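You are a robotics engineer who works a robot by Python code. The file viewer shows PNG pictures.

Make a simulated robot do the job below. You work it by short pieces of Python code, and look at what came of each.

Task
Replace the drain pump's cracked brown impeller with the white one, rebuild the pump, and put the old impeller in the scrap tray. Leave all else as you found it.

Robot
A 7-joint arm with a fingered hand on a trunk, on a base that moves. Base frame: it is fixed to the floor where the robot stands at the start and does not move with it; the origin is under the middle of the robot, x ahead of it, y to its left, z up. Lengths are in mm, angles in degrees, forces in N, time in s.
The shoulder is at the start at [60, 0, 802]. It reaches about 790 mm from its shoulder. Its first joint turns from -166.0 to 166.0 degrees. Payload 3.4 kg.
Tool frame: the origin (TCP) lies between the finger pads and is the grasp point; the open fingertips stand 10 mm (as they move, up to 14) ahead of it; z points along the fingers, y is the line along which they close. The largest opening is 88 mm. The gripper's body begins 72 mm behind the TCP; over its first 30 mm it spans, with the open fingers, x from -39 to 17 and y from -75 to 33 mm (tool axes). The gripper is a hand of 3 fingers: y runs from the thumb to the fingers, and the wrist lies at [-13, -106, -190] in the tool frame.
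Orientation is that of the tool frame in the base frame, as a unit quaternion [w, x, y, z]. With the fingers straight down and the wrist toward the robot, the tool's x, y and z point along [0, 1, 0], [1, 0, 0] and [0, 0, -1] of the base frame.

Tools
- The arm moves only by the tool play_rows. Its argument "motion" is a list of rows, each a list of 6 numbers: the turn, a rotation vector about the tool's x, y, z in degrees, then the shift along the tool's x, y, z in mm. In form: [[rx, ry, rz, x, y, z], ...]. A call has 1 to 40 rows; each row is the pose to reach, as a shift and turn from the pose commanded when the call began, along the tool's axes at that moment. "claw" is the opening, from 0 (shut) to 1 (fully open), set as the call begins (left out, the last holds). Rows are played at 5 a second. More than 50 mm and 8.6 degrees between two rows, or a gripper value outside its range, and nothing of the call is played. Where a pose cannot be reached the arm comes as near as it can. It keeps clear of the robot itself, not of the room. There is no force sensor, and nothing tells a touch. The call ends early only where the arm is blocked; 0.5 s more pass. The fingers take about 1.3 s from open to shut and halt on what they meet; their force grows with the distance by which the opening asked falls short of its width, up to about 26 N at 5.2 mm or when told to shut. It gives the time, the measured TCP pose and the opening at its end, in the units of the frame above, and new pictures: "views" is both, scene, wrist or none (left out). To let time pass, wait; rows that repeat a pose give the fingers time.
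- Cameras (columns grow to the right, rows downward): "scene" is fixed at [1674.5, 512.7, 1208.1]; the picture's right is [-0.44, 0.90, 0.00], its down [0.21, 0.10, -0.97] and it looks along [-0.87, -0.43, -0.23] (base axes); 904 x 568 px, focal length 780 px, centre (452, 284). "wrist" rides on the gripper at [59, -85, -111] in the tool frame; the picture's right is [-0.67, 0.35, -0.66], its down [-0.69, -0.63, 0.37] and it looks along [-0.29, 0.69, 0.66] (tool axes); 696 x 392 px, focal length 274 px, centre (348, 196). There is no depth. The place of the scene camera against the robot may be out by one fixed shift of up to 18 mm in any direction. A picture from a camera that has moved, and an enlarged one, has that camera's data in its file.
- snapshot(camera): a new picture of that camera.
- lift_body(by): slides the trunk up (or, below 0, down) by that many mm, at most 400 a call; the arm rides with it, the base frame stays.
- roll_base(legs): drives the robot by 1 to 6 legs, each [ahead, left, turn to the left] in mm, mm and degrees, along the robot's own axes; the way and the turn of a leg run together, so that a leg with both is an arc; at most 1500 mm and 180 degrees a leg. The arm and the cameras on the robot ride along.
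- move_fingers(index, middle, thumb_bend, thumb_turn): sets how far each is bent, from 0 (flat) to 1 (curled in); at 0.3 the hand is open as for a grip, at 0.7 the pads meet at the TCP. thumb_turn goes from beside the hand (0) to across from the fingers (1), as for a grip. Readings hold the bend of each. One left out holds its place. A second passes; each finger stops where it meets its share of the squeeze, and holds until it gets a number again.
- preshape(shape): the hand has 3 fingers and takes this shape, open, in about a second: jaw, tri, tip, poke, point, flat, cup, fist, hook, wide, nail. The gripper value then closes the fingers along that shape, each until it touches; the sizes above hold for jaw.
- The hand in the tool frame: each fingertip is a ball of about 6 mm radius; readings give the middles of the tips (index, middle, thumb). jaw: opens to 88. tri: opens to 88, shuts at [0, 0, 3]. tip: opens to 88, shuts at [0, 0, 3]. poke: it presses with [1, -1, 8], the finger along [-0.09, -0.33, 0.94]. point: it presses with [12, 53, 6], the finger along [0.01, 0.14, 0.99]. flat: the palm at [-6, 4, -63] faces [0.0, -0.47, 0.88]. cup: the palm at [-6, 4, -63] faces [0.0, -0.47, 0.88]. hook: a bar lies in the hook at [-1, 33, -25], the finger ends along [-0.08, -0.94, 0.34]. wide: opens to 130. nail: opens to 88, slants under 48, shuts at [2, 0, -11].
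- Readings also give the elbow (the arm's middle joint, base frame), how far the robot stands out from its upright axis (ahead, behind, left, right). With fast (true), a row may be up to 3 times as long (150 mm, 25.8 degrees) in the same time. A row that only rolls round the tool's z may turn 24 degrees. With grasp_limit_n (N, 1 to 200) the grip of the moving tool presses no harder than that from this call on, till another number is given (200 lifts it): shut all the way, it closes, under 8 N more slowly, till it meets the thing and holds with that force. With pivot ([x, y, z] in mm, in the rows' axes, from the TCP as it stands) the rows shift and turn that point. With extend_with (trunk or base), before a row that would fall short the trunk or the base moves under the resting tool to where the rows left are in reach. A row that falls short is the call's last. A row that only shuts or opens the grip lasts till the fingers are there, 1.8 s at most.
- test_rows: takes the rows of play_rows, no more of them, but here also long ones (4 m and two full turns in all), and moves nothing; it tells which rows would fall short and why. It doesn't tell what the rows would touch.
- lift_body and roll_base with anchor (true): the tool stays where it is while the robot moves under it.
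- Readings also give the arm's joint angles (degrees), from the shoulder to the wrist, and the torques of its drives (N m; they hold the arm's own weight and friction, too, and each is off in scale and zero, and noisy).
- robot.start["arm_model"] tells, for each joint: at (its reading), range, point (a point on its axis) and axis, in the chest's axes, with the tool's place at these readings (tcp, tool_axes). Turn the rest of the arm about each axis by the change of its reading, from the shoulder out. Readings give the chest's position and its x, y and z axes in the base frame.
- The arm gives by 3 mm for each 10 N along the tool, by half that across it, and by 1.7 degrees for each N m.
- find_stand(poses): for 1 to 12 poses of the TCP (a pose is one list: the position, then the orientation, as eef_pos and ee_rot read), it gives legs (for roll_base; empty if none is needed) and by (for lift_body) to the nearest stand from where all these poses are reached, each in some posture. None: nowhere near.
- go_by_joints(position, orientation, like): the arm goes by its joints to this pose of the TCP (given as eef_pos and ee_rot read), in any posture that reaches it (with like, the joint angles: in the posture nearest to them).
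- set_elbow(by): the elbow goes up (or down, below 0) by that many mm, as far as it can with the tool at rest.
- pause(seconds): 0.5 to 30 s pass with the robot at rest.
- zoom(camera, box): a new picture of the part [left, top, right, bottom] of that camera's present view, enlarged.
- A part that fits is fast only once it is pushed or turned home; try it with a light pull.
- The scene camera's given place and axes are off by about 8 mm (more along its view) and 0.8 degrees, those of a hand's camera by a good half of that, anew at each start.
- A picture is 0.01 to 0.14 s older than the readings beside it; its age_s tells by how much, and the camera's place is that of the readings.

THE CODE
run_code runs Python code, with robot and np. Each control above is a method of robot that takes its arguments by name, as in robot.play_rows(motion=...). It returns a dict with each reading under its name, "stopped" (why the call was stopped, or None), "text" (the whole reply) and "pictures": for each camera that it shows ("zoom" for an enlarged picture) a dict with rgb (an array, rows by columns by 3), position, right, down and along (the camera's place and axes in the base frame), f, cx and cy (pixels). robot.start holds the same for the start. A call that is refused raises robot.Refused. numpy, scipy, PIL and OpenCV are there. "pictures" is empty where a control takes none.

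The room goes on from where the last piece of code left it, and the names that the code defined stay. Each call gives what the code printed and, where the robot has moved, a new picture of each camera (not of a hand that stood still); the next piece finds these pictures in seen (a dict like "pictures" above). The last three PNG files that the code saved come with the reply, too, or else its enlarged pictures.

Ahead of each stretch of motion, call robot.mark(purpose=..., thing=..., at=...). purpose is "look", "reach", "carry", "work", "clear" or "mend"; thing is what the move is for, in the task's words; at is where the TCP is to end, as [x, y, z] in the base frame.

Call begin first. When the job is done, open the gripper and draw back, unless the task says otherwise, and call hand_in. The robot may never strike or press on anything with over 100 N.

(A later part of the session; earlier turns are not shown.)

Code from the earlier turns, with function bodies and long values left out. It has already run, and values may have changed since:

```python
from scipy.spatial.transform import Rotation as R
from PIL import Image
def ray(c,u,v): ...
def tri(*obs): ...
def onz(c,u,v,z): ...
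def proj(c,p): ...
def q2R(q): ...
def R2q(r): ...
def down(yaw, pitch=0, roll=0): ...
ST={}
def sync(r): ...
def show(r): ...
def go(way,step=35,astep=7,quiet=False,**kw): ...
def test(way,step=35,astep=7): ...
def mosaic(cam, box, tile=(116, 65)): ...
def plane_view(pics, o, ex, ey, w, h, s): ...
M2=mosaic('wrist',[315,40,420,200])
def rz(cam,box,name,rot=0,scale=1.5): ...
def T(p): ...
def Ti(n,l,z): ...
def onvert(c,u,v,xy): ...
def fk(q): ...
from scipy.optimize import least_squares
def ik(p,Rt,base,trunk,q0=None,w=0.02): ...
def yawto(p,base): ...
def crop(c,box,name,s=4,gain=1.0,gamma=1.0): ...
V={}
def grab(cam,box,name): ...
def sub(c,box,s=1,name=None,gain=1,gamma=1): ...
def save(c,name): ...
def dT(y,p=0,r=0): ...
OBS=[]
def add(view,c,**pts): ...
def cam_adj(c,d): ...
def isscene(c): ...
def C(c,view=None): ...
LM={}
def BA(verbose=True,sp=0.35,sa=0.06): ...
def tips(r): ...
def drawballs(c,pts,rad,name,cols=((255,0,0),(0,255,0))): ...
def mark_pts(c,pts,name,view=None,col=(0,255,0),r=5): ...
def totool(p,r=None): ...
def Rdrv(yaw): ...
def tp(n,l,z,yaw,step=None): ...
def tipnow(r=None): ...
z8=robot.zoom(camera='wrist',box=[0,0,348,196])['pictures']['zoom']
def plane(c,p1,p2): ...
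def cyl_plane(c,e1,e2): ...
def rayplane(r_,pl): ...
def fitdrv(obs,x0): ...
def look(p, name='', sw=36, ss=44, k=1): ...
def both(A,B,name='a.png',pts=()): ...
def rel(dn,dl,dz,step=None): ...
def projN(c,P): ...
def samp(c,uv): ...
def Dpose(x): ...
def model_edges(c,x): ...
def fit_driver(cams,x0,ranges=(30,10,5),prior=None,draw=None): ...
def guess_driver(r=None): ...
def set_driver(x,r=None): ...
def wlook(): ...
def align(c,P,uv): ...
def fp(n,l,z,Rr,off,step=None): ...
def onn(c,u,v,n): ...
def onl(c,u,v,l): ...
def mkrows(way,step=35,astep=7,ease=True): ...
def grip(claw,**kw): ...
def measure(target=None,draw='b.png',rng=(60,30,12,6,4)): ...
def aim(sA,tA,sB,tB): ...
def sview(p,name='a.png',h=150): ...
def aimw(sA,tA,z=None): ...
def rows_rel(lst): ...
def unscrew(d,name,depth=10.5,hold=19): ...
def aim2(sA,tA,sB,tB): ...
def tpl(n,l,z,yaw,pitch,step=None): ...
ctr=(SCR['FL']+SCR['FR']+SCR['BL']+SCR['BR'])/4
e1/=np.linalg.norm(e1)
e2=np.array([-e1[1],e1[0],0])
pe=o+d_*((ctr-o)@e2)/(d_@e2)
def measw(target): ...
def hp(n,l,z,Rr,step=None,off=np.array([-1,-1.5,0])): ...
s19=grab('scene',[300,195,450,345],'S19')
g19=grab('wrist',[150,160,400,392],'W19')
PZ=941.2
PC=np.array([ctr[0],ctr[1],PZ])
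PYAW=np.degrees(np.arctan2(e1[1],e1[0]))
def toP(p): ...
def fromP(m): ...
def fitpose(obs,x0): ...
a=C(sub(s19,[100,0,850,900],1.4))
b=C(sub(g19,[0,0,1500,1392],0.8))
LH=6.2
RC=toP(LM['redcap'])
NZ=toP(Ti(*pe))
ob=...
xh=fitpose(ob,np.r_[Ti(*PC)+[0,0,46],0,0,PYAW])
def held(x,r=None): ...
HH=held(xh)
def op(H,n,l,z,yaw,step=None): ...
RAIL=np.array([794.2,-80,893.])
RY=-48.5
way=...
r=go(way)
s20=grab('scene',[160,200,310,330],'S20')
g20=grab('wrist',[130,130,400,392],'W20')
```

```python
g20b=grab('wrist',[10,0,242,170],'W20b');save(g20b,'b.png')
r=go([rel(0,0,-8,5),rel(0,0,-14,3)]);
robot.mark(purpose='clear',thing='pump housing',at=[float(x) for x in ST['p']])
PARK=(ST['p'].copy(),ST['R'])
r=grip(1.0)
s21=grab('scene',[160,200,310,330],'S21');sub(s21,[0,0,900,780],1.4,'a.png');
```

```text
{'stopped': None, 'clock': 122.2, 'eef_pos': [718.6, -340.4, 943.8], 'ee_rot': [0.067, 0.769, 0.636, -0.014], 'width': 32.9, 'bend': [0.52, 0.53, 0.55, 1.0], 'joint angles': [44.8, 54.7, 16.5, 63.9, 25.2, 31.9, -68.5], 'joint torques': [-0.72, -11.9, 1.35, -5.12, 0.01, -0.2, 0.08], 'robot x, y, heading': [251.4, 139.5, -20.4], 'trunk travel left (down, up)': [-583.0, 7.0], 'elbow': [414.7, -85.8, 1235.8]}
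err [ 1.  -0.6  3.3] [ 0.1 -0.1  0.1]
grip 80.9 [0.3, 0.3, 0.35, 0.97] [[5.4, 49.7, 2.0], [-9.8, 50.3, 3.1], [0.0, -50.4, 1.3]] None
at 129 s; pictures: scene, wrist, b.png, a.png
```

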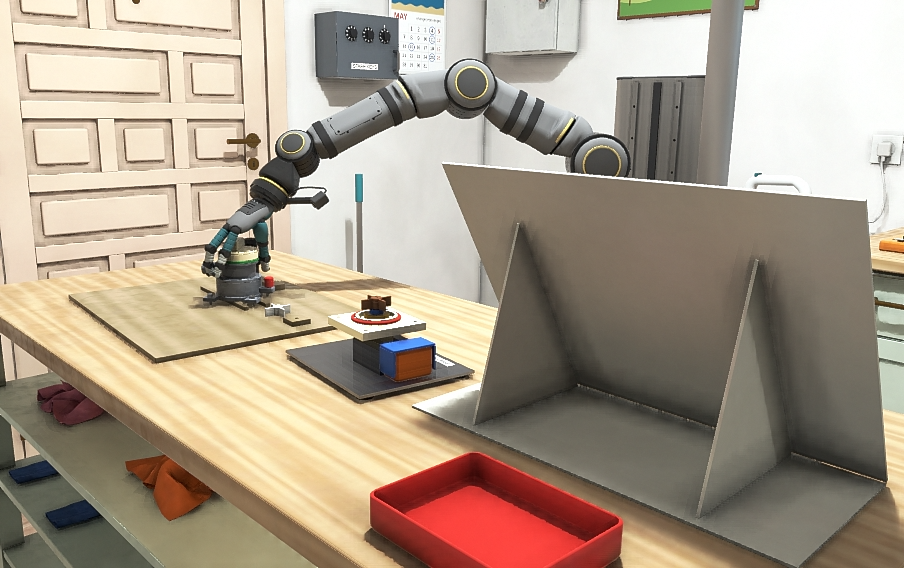

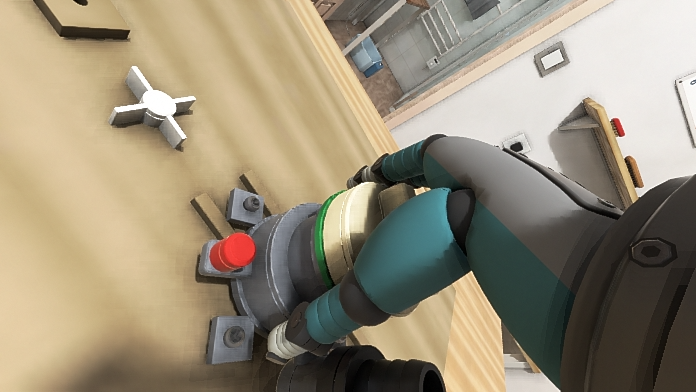

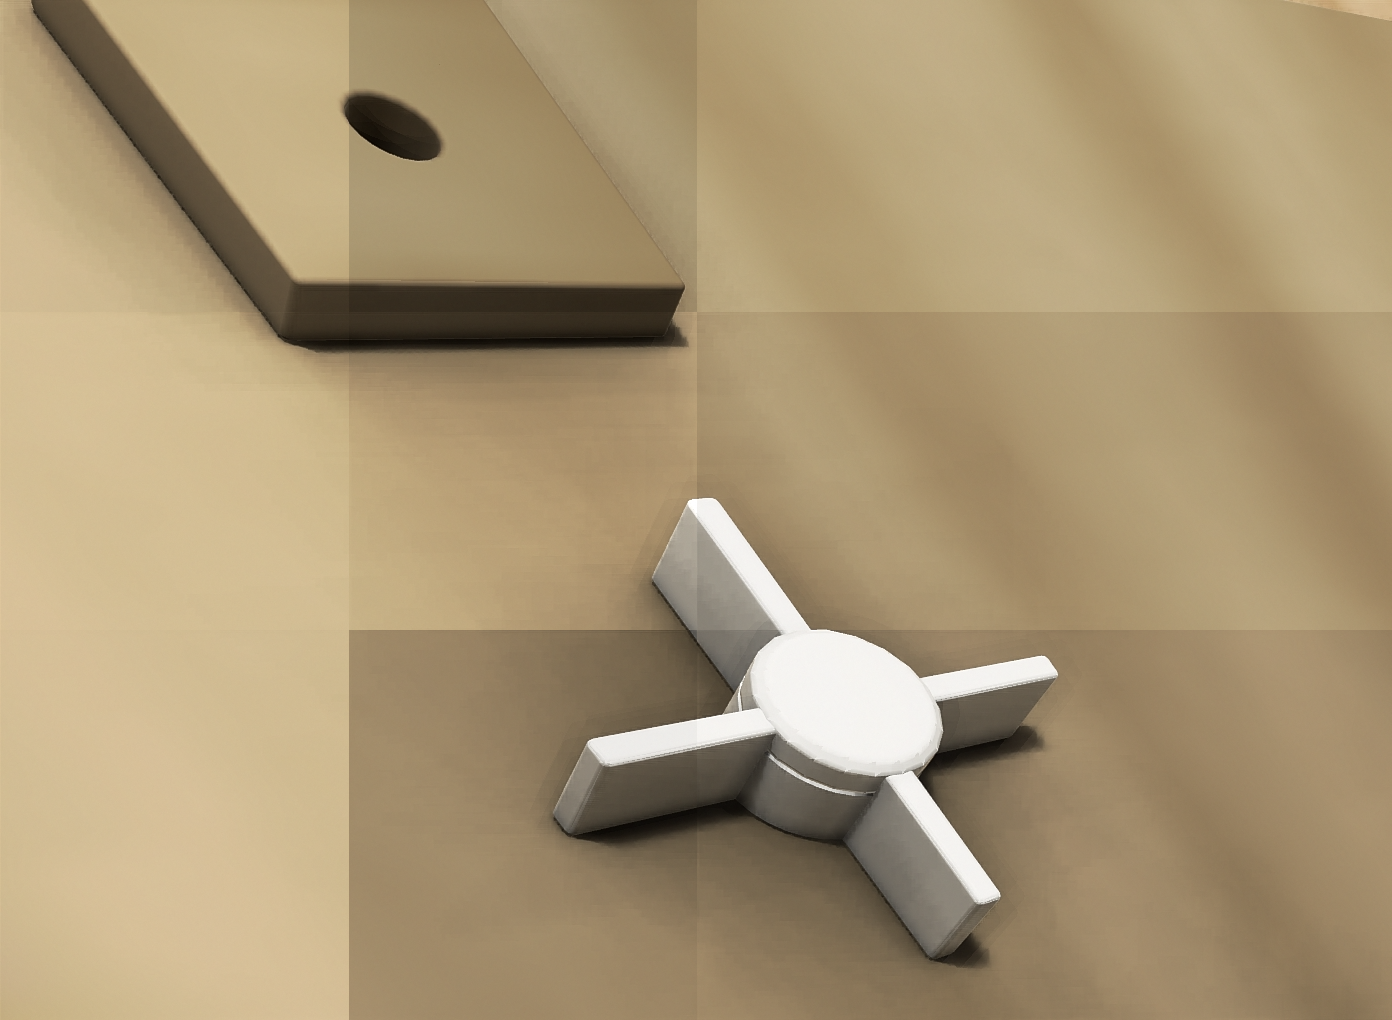

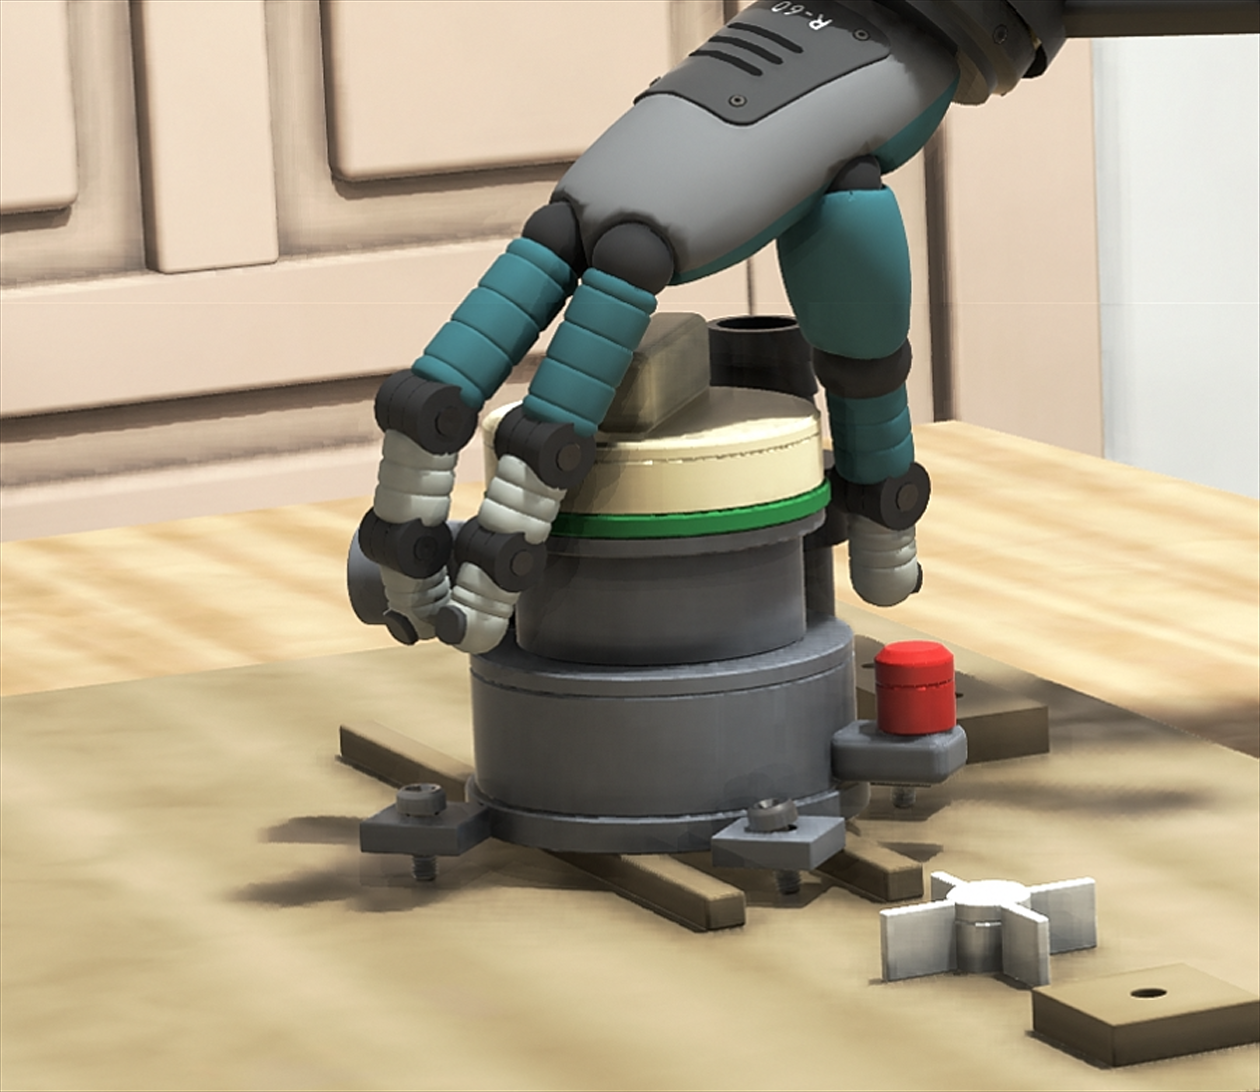

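```python
sync(ST['last'])
add('W20',g20b,imp=(847,700),bh=(392,126));add('W20',sub(g20,[0,0,1620,1572],0.8),rA0=(287,350,3),rB0=(511,240,3))
BA(False)
for k in ('imp','bh','rA0','rB0','sFL','sFR'): print(k,T(LM[k]))
c=C(g20b,'W20');IW=T(LM['imp'])
vn=[T(onz(c,*uv,IW[2]-1.2))-IW for uv in [(704,499),(1051,665),(988,898),(598,752)]]
print([(round(np.hypot(*v[:2]),1),round(np.degrees(np.arctan2(v[1],v[0])),1)) for v in vn],'mat z',onvert(c,567,829,onz(c,598,752,IW[2]-1.2)))
IOFF=np.array([-2,-4,0.])
RI=dT(37.5)
robot.mark(purpose='clear',thing='pump housing',at=[float(x) for x in rel(0,0,60)[0]])
r=go([rel(-0.5,0,25,18),rel(-1,8,62,30)],quiet=True)
way=[(Ti(800,60,1030),dT(20)),(Ti(812,240,1030),dT(33)),hp(PC[0],PC[1]-3,1003,RI,28,IOFF),hp(PC[0],PC[1],986,RI,14,IOFF)]
robot.mark(purpose='reach',thing='brown impeller',at=[float(x) for x in hp(PC[0],PC[1],966,RI,14,IOFF)[0]])
r=go(way,claw=0.48);print(r['fingertips'])
g22=grab('wrist',[150,150,400,392],'W22');sub(g22,[0,0,1500,1452],0.8,'b.png');
s22=grab('scene',[300,250,450,345],'S22');sub(s22,[150,0,780,570],1.8,'a.png');
```

```text
imp [793.6  36.8 900.8]
bh [798.   96.8 895.6]
rA0 [782.3 -13.  893.7]
rB0 [818.  -15.7 893.4]
sFL [785.5 349.1 952.1]
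sFR [776.  279.7 952.3]
[(np.float64(21.2), np.float64(83.4)), (np.float64(21.7), np.float64(-3.7)), (np.float64(20.7), np.float64(-92.6)), (np.float64(20.2), np.float64(175.4))] mat z (array([ 740.1, -228.8,  886.4]), np.float64(0.43697561230956006))
{'stopped': None, 'clock': 134.5, 'eef_pos': [875.6, 15.6, 984.0], 'ee_rot': [0.001, 0.593, 0.805, -0.002], 'width': 41.8, 'bend': [0.51, 0.51, 0.51, 1.0], 'joint angles': [9.5, 43.3, 19.2, 74.2, 14.0, 34.1, -46.0], 'joint torques': [-0.23, -12.96, 1.99, -5.58, 0.2, -0.32, 0.01], 'robot x, y, heading': [251.4, 139.5, -20.4], 'trunk travel left (down, up)': [-583.0, 7.0], 'elbow': [488.3, 27.9, 1277.8]}
err [ 0.2  0.2 -2. ] [-0.3  0.  -0.3]
[[4.5, 25.9, 2.4], [-8.6, 27.2, 3.2], [-0.3, -27.3, 1.1]]
at 135 s; pictures: scene, wrist, b.png, a.png
```

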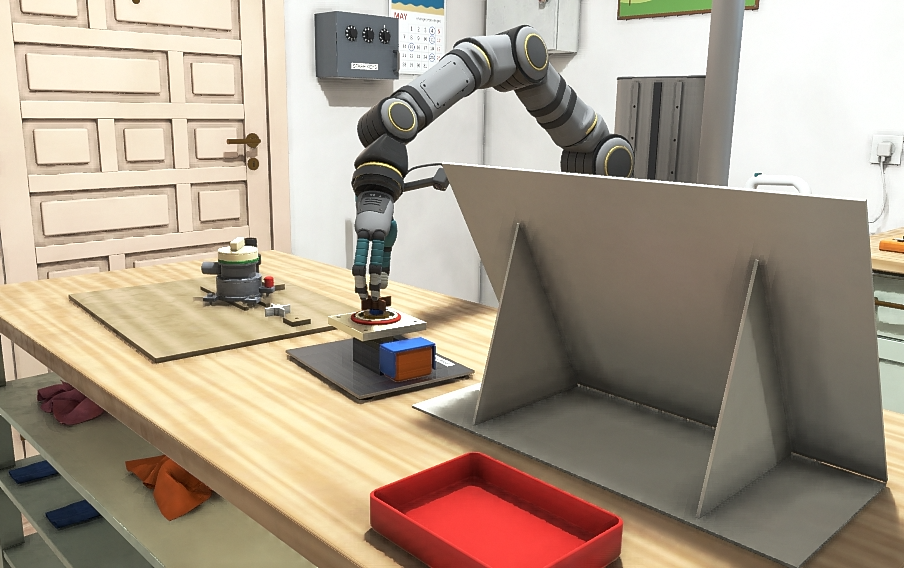

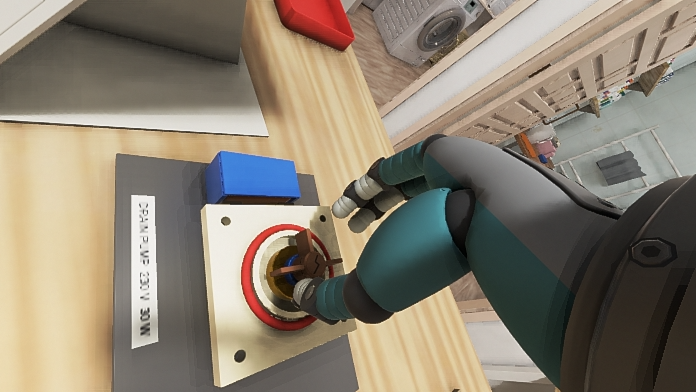

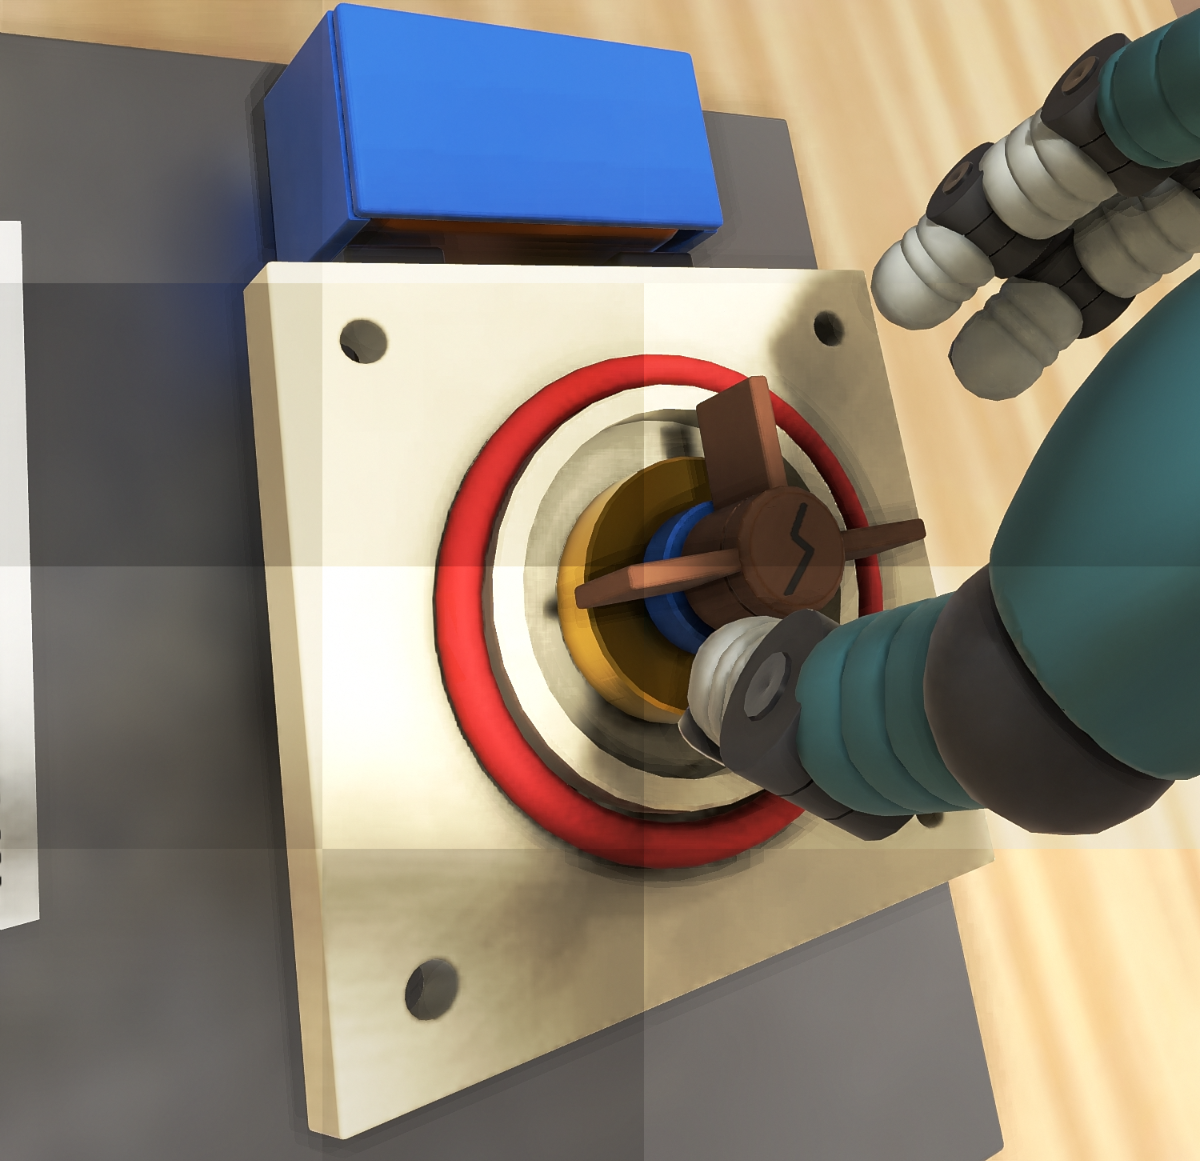

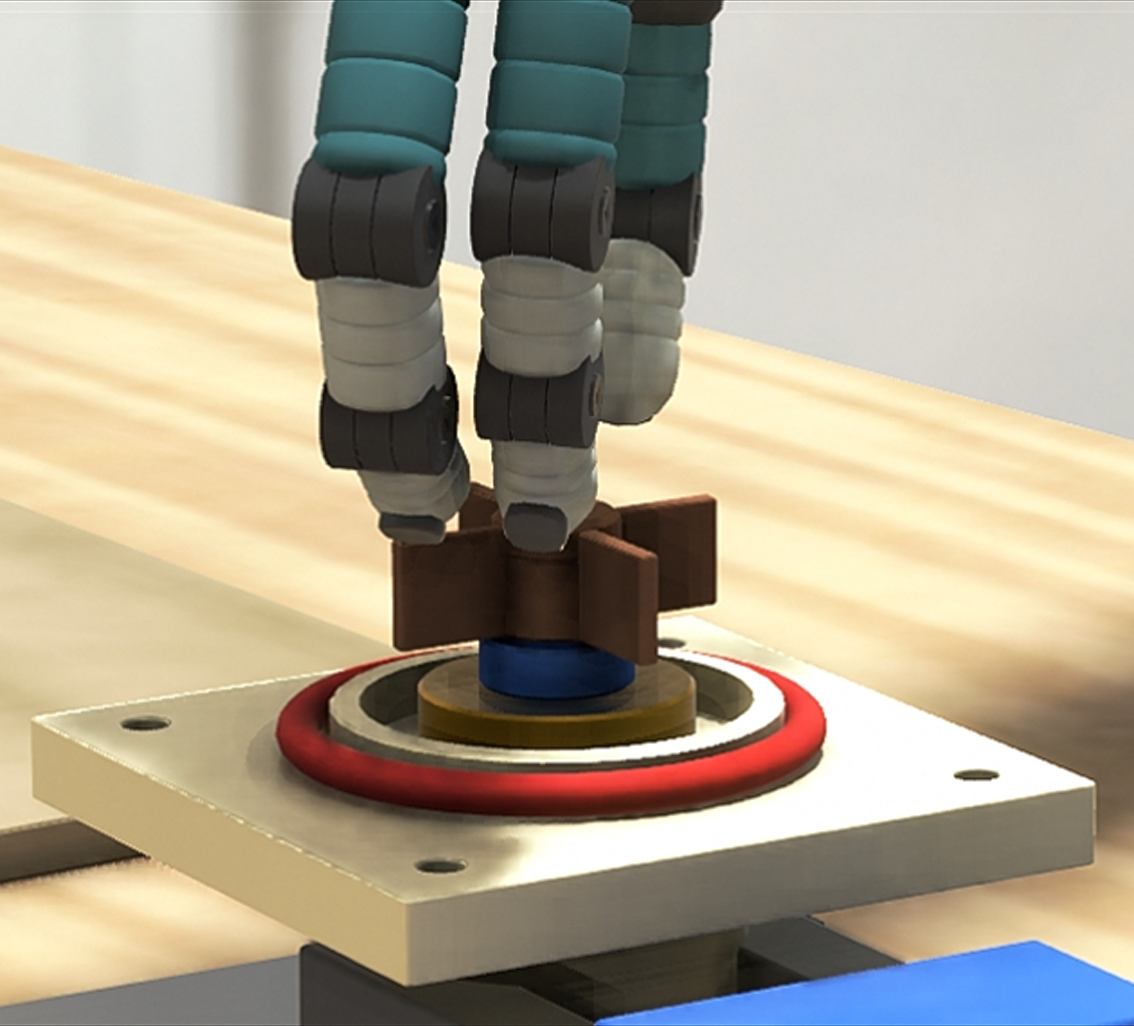

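```python
w=sub(g22,[0,0,1500,1452],0.8);sx=sub(s22,[150,0,780,570],1.8)
add('W22',w,oFL=(363,342),oBL=(829,328),oFR=(432,988),cFL=(268,263),cBL=(863,270),cFR=(344,1138),cBR=(993,860),hub=(792,548),bluFL=(339,4,2),bluBL=(691,53,2),pBL=(786,119),pBR=(1003,1147),lBL=(21,221),lBR=(39,919))
add('S',sx,oBR=(146,723,1.8),oBL=(441,866,1.8),oFL=(976,774,1.8),oFR=(668,644,4),cBR=(32,718,1.8),cBL=(409,905,1.8),cFL=(1094,783,1.8),cFR=(692,615,3))
add('S',sub(s19,[100,0,850,900],1.4),hub=(502,862,1.4))
add('W14',sub(V['W14'],[0,900,1500,2352],1),pFL=(102,218),pBL=(1174,236),pBR=(1306,1188),bb=(937,62),lFL=(172,395),lBL=(283,391),lFR=(158,1004),lBR=(281,979),bluFL=(561,196,2),bluBL=(969,207,2),cFL=(433,443),sBR=(1129,866),redcap=(393,722,2),hose=(1039,1086,2))
add('S',V['S'],cBL=(1037,622),cBR=(828,519))
OBS[:]=[o for o in OBS if not(o[0]=='W3' and o[2] in('cFL','redcap'))]
BA()
for k in ('oFL','oBL','oFR','cFL','cBL','cFR','cBR','hub','sFL','sFR','sBR','imp'): print(k,T(LM[k]),toP(LM[k]))
c=C(w,'W22');print([toP(onz(c,*uv,T(LM['hub'])[2]-1.2))-toP(LM['hub']) for uv in [(758,378),(923,529),(634,578)]])
```

```text
wrist [ 5.59  0.48  3.41 -0.03 -0.27  0.45] +- [0.53 0.55 0.66 0.05 0.06 0.06]
scene [ 1.28  3.87  0.33  0.72 -0.22 -1.04] +- [1.89 2.69 1.83 0.15 0.1  0.07]
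rms 0.5777048094113568
W0 [ 0.14 -0.18  0.01  0.05  0.03  0.06]
W1 [ 0.04  0.05 -0.03 -0.02  0.03 -0.  ]
W14 [ 0.17 -0.3   0.14  0.01  0.03  0.04]
W2 [-0.14  0.06 -0.04 -0.03 -0.07  0.01]
W20 [-0.2  -0.02 -0.09 -0.   -0.02  0.  ]
W22 [-0.08  0.18 -0.46  0.01 -0.03 -0.04]
W3 [-0.19  0.14  0.07 -0.01 -0.01 -0.01]
W4 [-0.15  0.68 -0.09 -0.11 -0.04 -0.  ]
W5 [ 0.04 -0.17  0.05  0.01  0.   -0.  ]
W7 [-0.01 -0.31 -0.04  0.04 -0.01  0.02]
W8 [ 0.56  0.05  0.55  0.02  0.1  -0.07]
  big W0 hose [1.6 2.5]
  big W0 pFR [ 1.3 -2.3]
oFL [785.3 348.8 942. ] [-35.   34.7   0.8]
oBL [855.  339.4 942. ] [35.4 34.5  0.8]
oFR [775.8 279.7 942. ] [-35.3 -35.1   0.8]
cFL [777.1 359.9 941.6] [-44.6  44.6   0.4]
cBL [865.9 347.9 941.7] [45.1 44.3  0.5]
cFR [764.9 271.2 942.1] [-45.  -44.9   0.9]
cBR [853.5 258.9 941.7] [ 44.4 -45.5   0.5]
hub [815.2 309.6 969.9] [-0.1 -0.3 28.7]
sFL [785.7 349.1 952. ] [-34.6  35.1  10.8]
sFR [776.2 279.7 952.1] [-34.9 -35.   10.9]
sBR [845.6 270.3 951.9] [ 35.1 -35.3  10.7]
imp [793.5  36.8 901. ] [  14.  -273.6  -40.2]
[array([ 0.8, 20.7, -1.2]), array([21.4, -0.3, -1.2]), array([-19.9,  -0.1,  -1.2])]
at 135 s; pictures: none, as the robot has not moved
```

```python
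PZ=942.0;PC=np.array([815.35,309.55,PZ]);sync(ST['last'])
r=go([hp(PC[0],PC[1],966,RI,7,IOFF)],quiet=True);print(T(r['eef_pos']),totool(Ti(PC[0],PC[1],963)))
r=grip(0.0)
s23=grab('scene',[300,250,450,345],'S23');sub(s23,[150,0,780,570],1.5,'a.png');
g23=grab('wrist',[270,190,386,310],'W23');sub(g23,[0,0,696,720],1.3,'b.png');
```

```text
[817.  312.5 967.7] [-1.3 -3.1  4.7]
grip 10.4 [0.68, 0.66, 0.63, 1.0] [[3.0, 8.9, 3.3], [-10.1, 11.3, 2.6], [2.6, -13.1, 2.2]] None
at 138 s; pictures: scene, wrist, a.png, b.png
```

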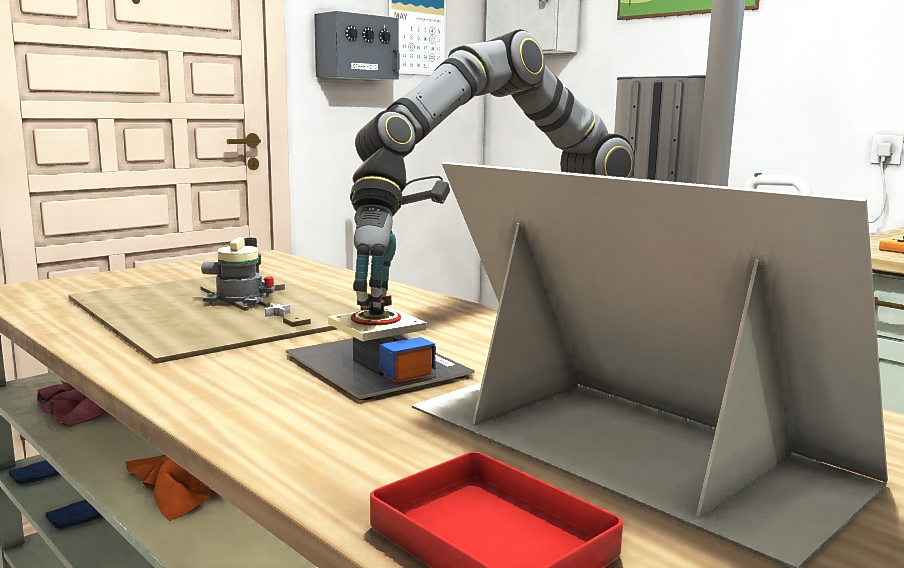

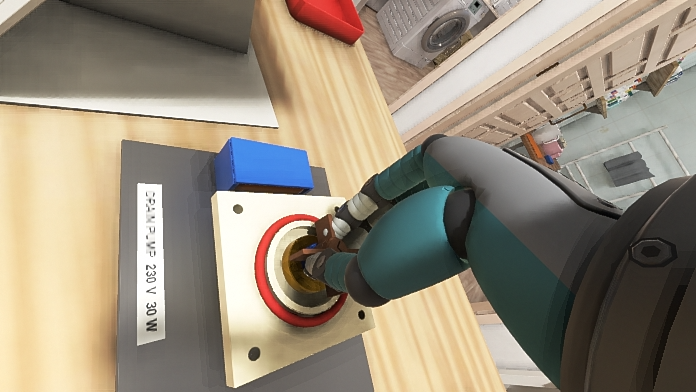

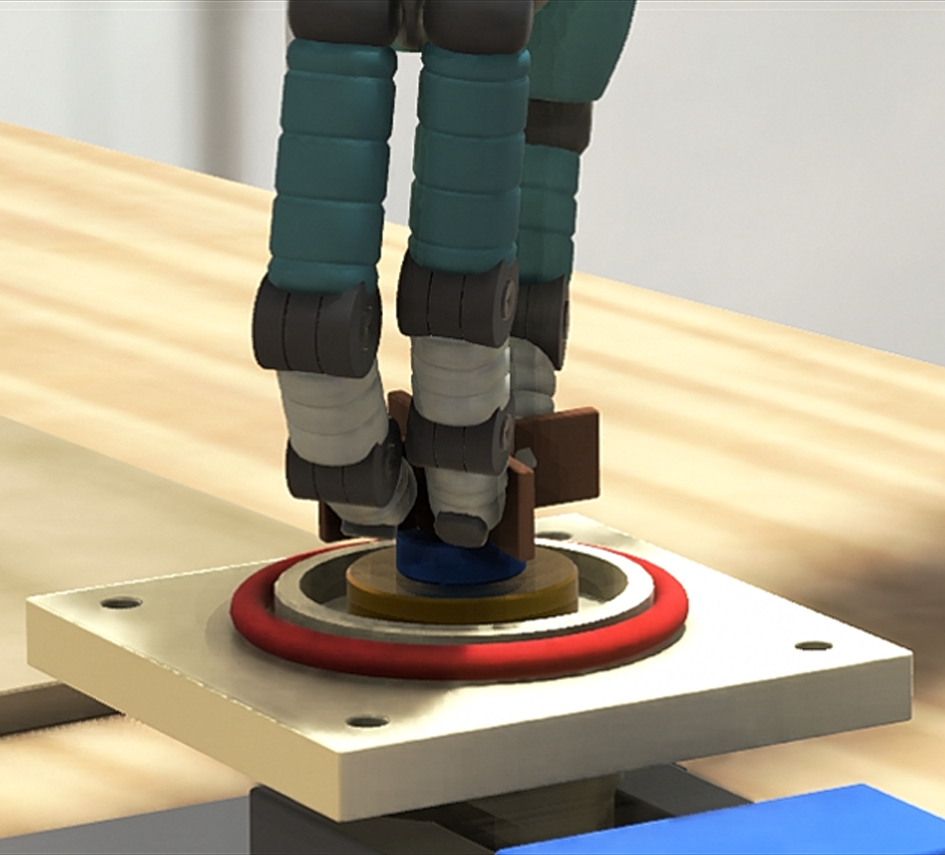

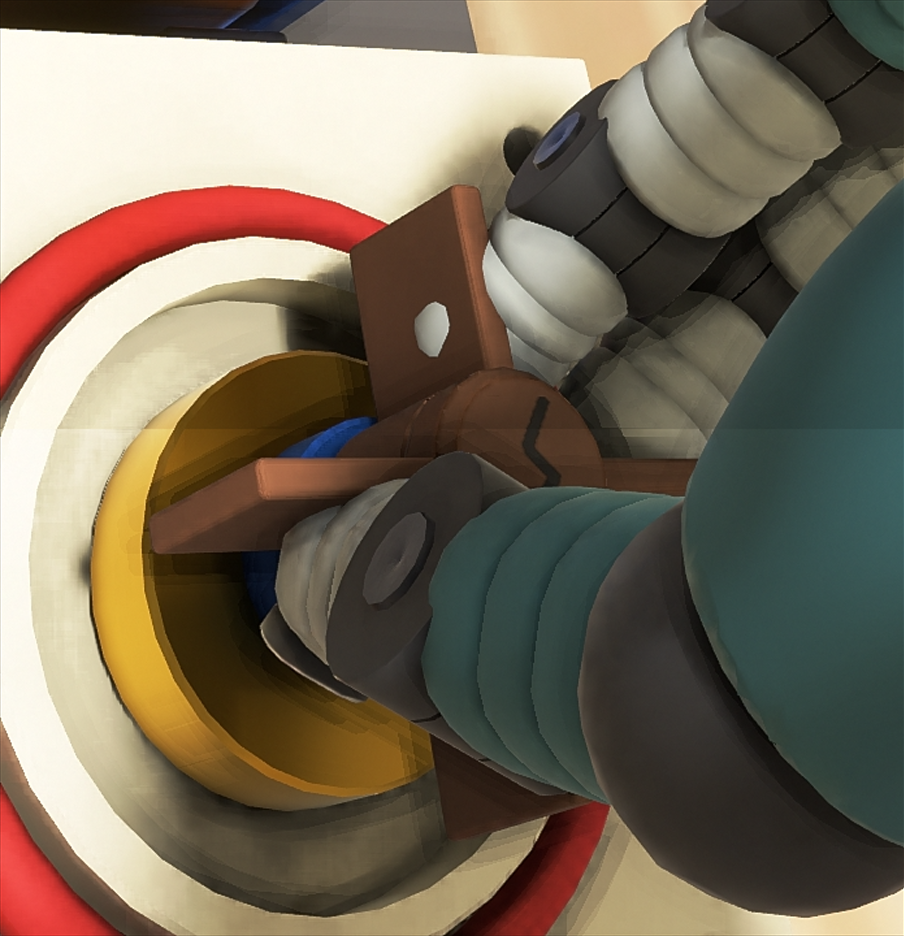

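```python
robot.mark(purpose='work',thing='brown impeller',at=[float(x) for x in rel(0,0,10)[0]])
j0=r['joint torques'];print(j0)
r=rows_rel([(0,0,1.5),(0,0,3.5),(0,0,6),(0,0,8),(0,0,10)])
s24=grab('scene',[300,250,450,345],'S24');sub(s24,[150,0,780,570],1.5,'a.png');
```

```text
[-0.23, -13.2, 2.16, -6.39, 0.24, -0.51, 0.04]
t 139.3 tip [814.4 311.5 796.6] err [0.6 0.4 1.3] [0.22, -12.74, 1.53, -6.2, 0.01, -0.36, 0.04] [[5.1, 7.6, 3.1], [-9.3, 10.9, 3.3], [0.3, -13.7, 2.1]]
at 139 s; pictures: scene, wrist, a.png
```

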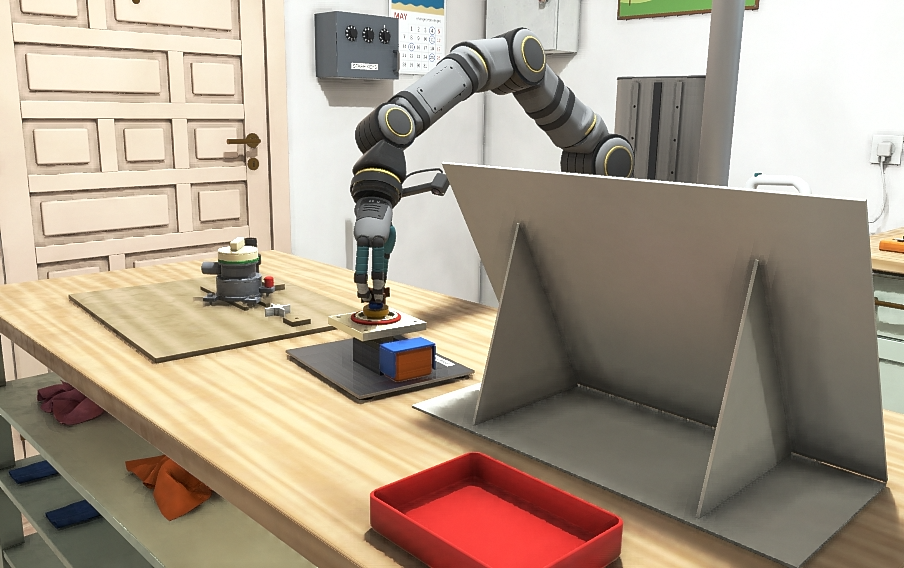

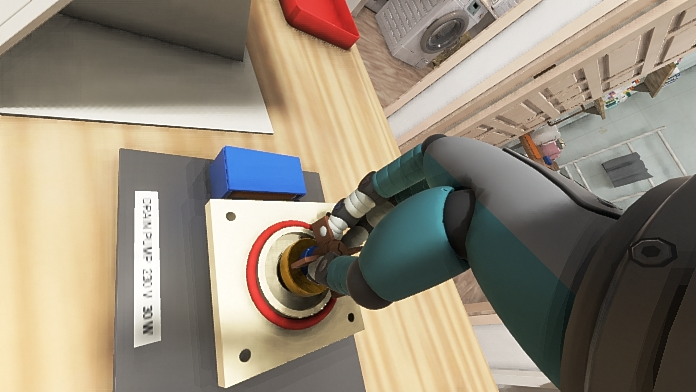

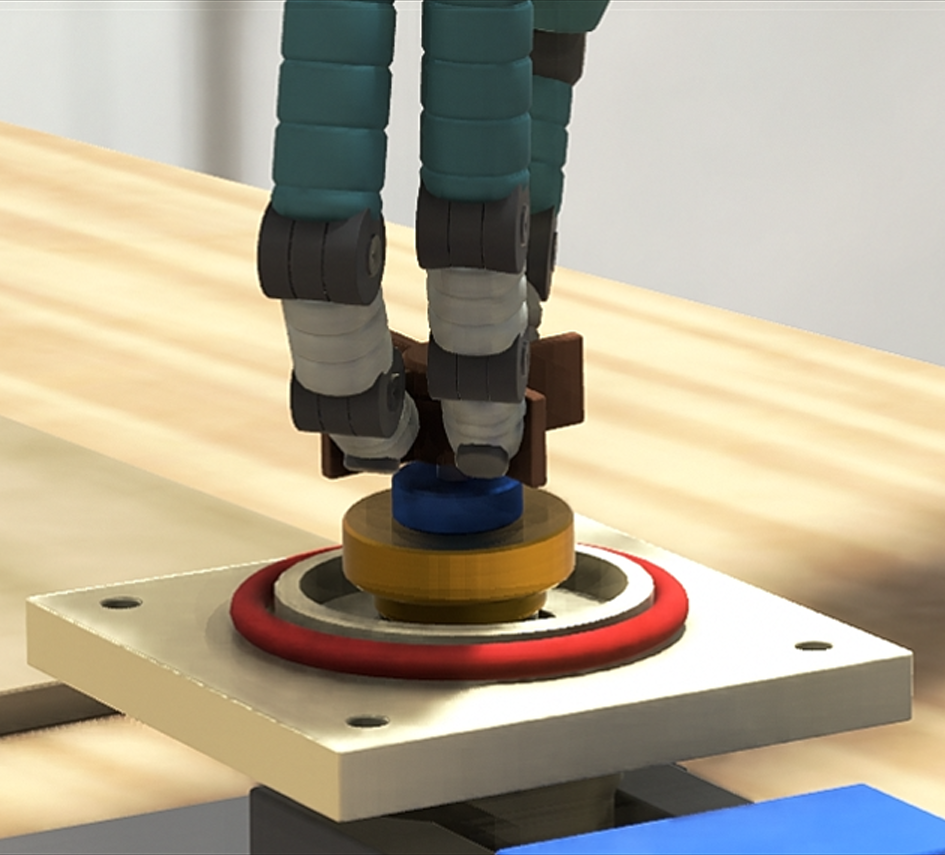

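```python
sub(s24,[340,190,560,450],4,'a.png',gain=1.6,gamma=0.7)
g24=grab('wrist',[260,200,376,310],'W24');sub(g24,[0,0,696,660],1.6,'b.png',gain=1.3,gamma=.8)
sub(s22,[340,220,560,480],4,'c.png',gain=1.6,gamma=0.7);
```

```text
at 139 s; pictures: a.png, b.png, c.png
```

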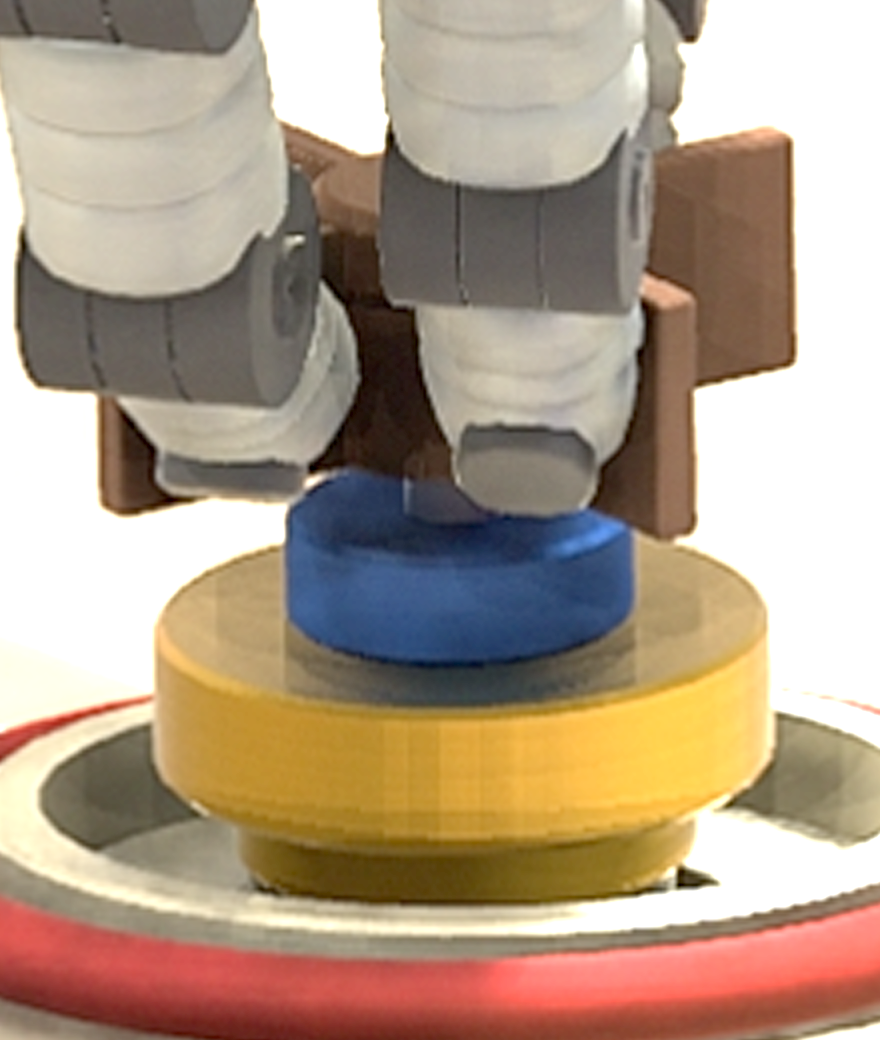

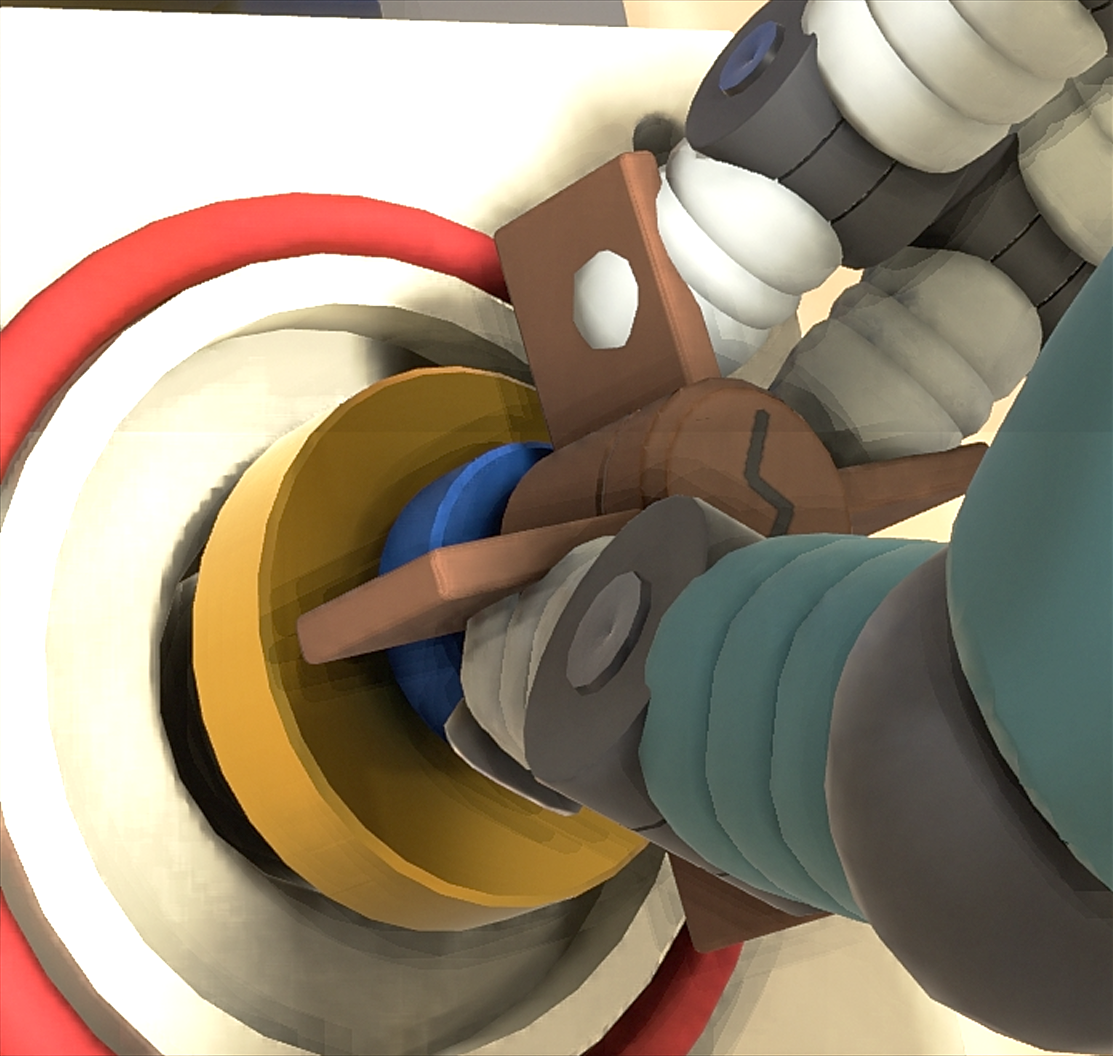

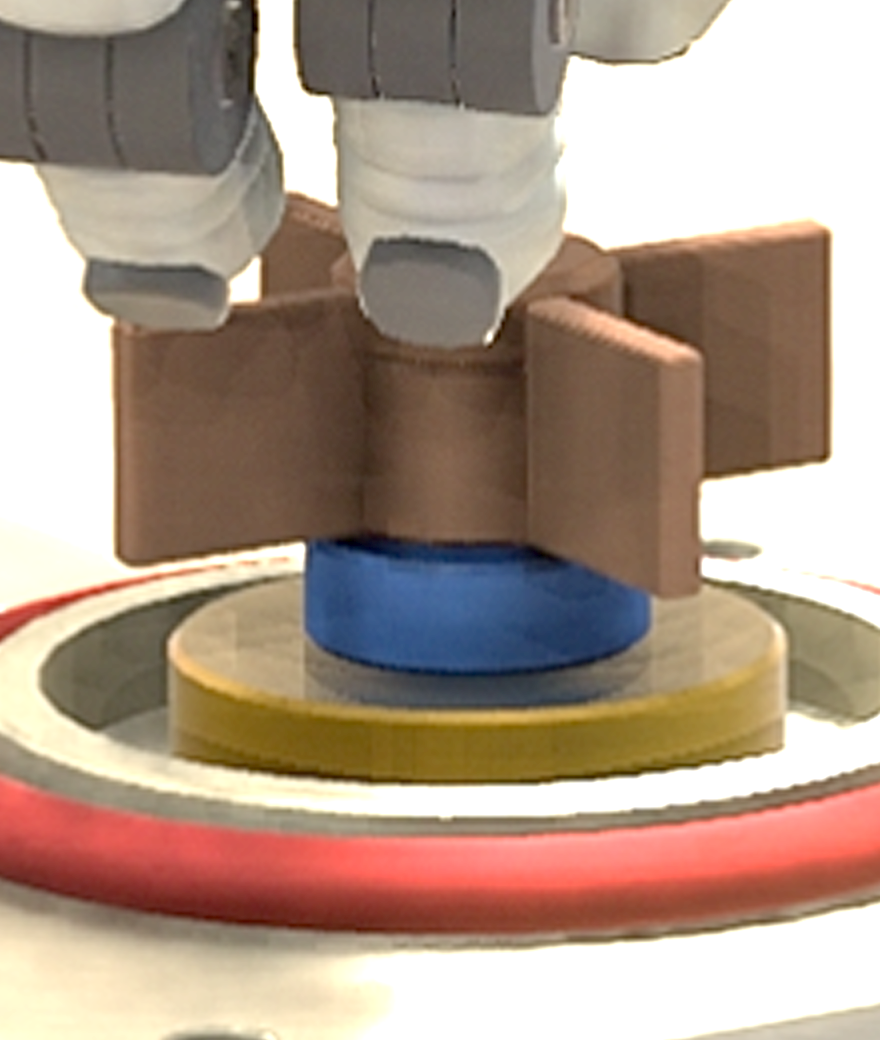

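```python
o_=LM['fa1'];exb=LM['fa3']-LM['fa1'];exb/=np.linalg.norm(exb);up=LM['fa2']-LM['fa1'];up-=exb*(up@exb);up/=np.linalg.norm(up)
bt=LM['btop'];print((bt-o_)@exb,(bt-o_)@up)
img=plane_view([C(V['W3'],'W3'),C(z8,'W8')],bt-exb*110-up*25,exb,-up,110,110,9);Image.fromarray(img).save('a.png')
img=plane_view([C(V['W3'],'W3')],bt-exb*290-up*25,exb,-up,190,110,7);Image.fromarray(img).save('b.png')
img=plane_view([C(m,'W2') for m in M2]+[C(V['W3'],'W3')],bt-exb*470-up*115,exb,-up,200,110,7);Image.fromarray(img).save('c.png')
```

```text
133.20439705871507 288.8986875545354
at 139 s; pictures: a.png, b.png, c.png
```

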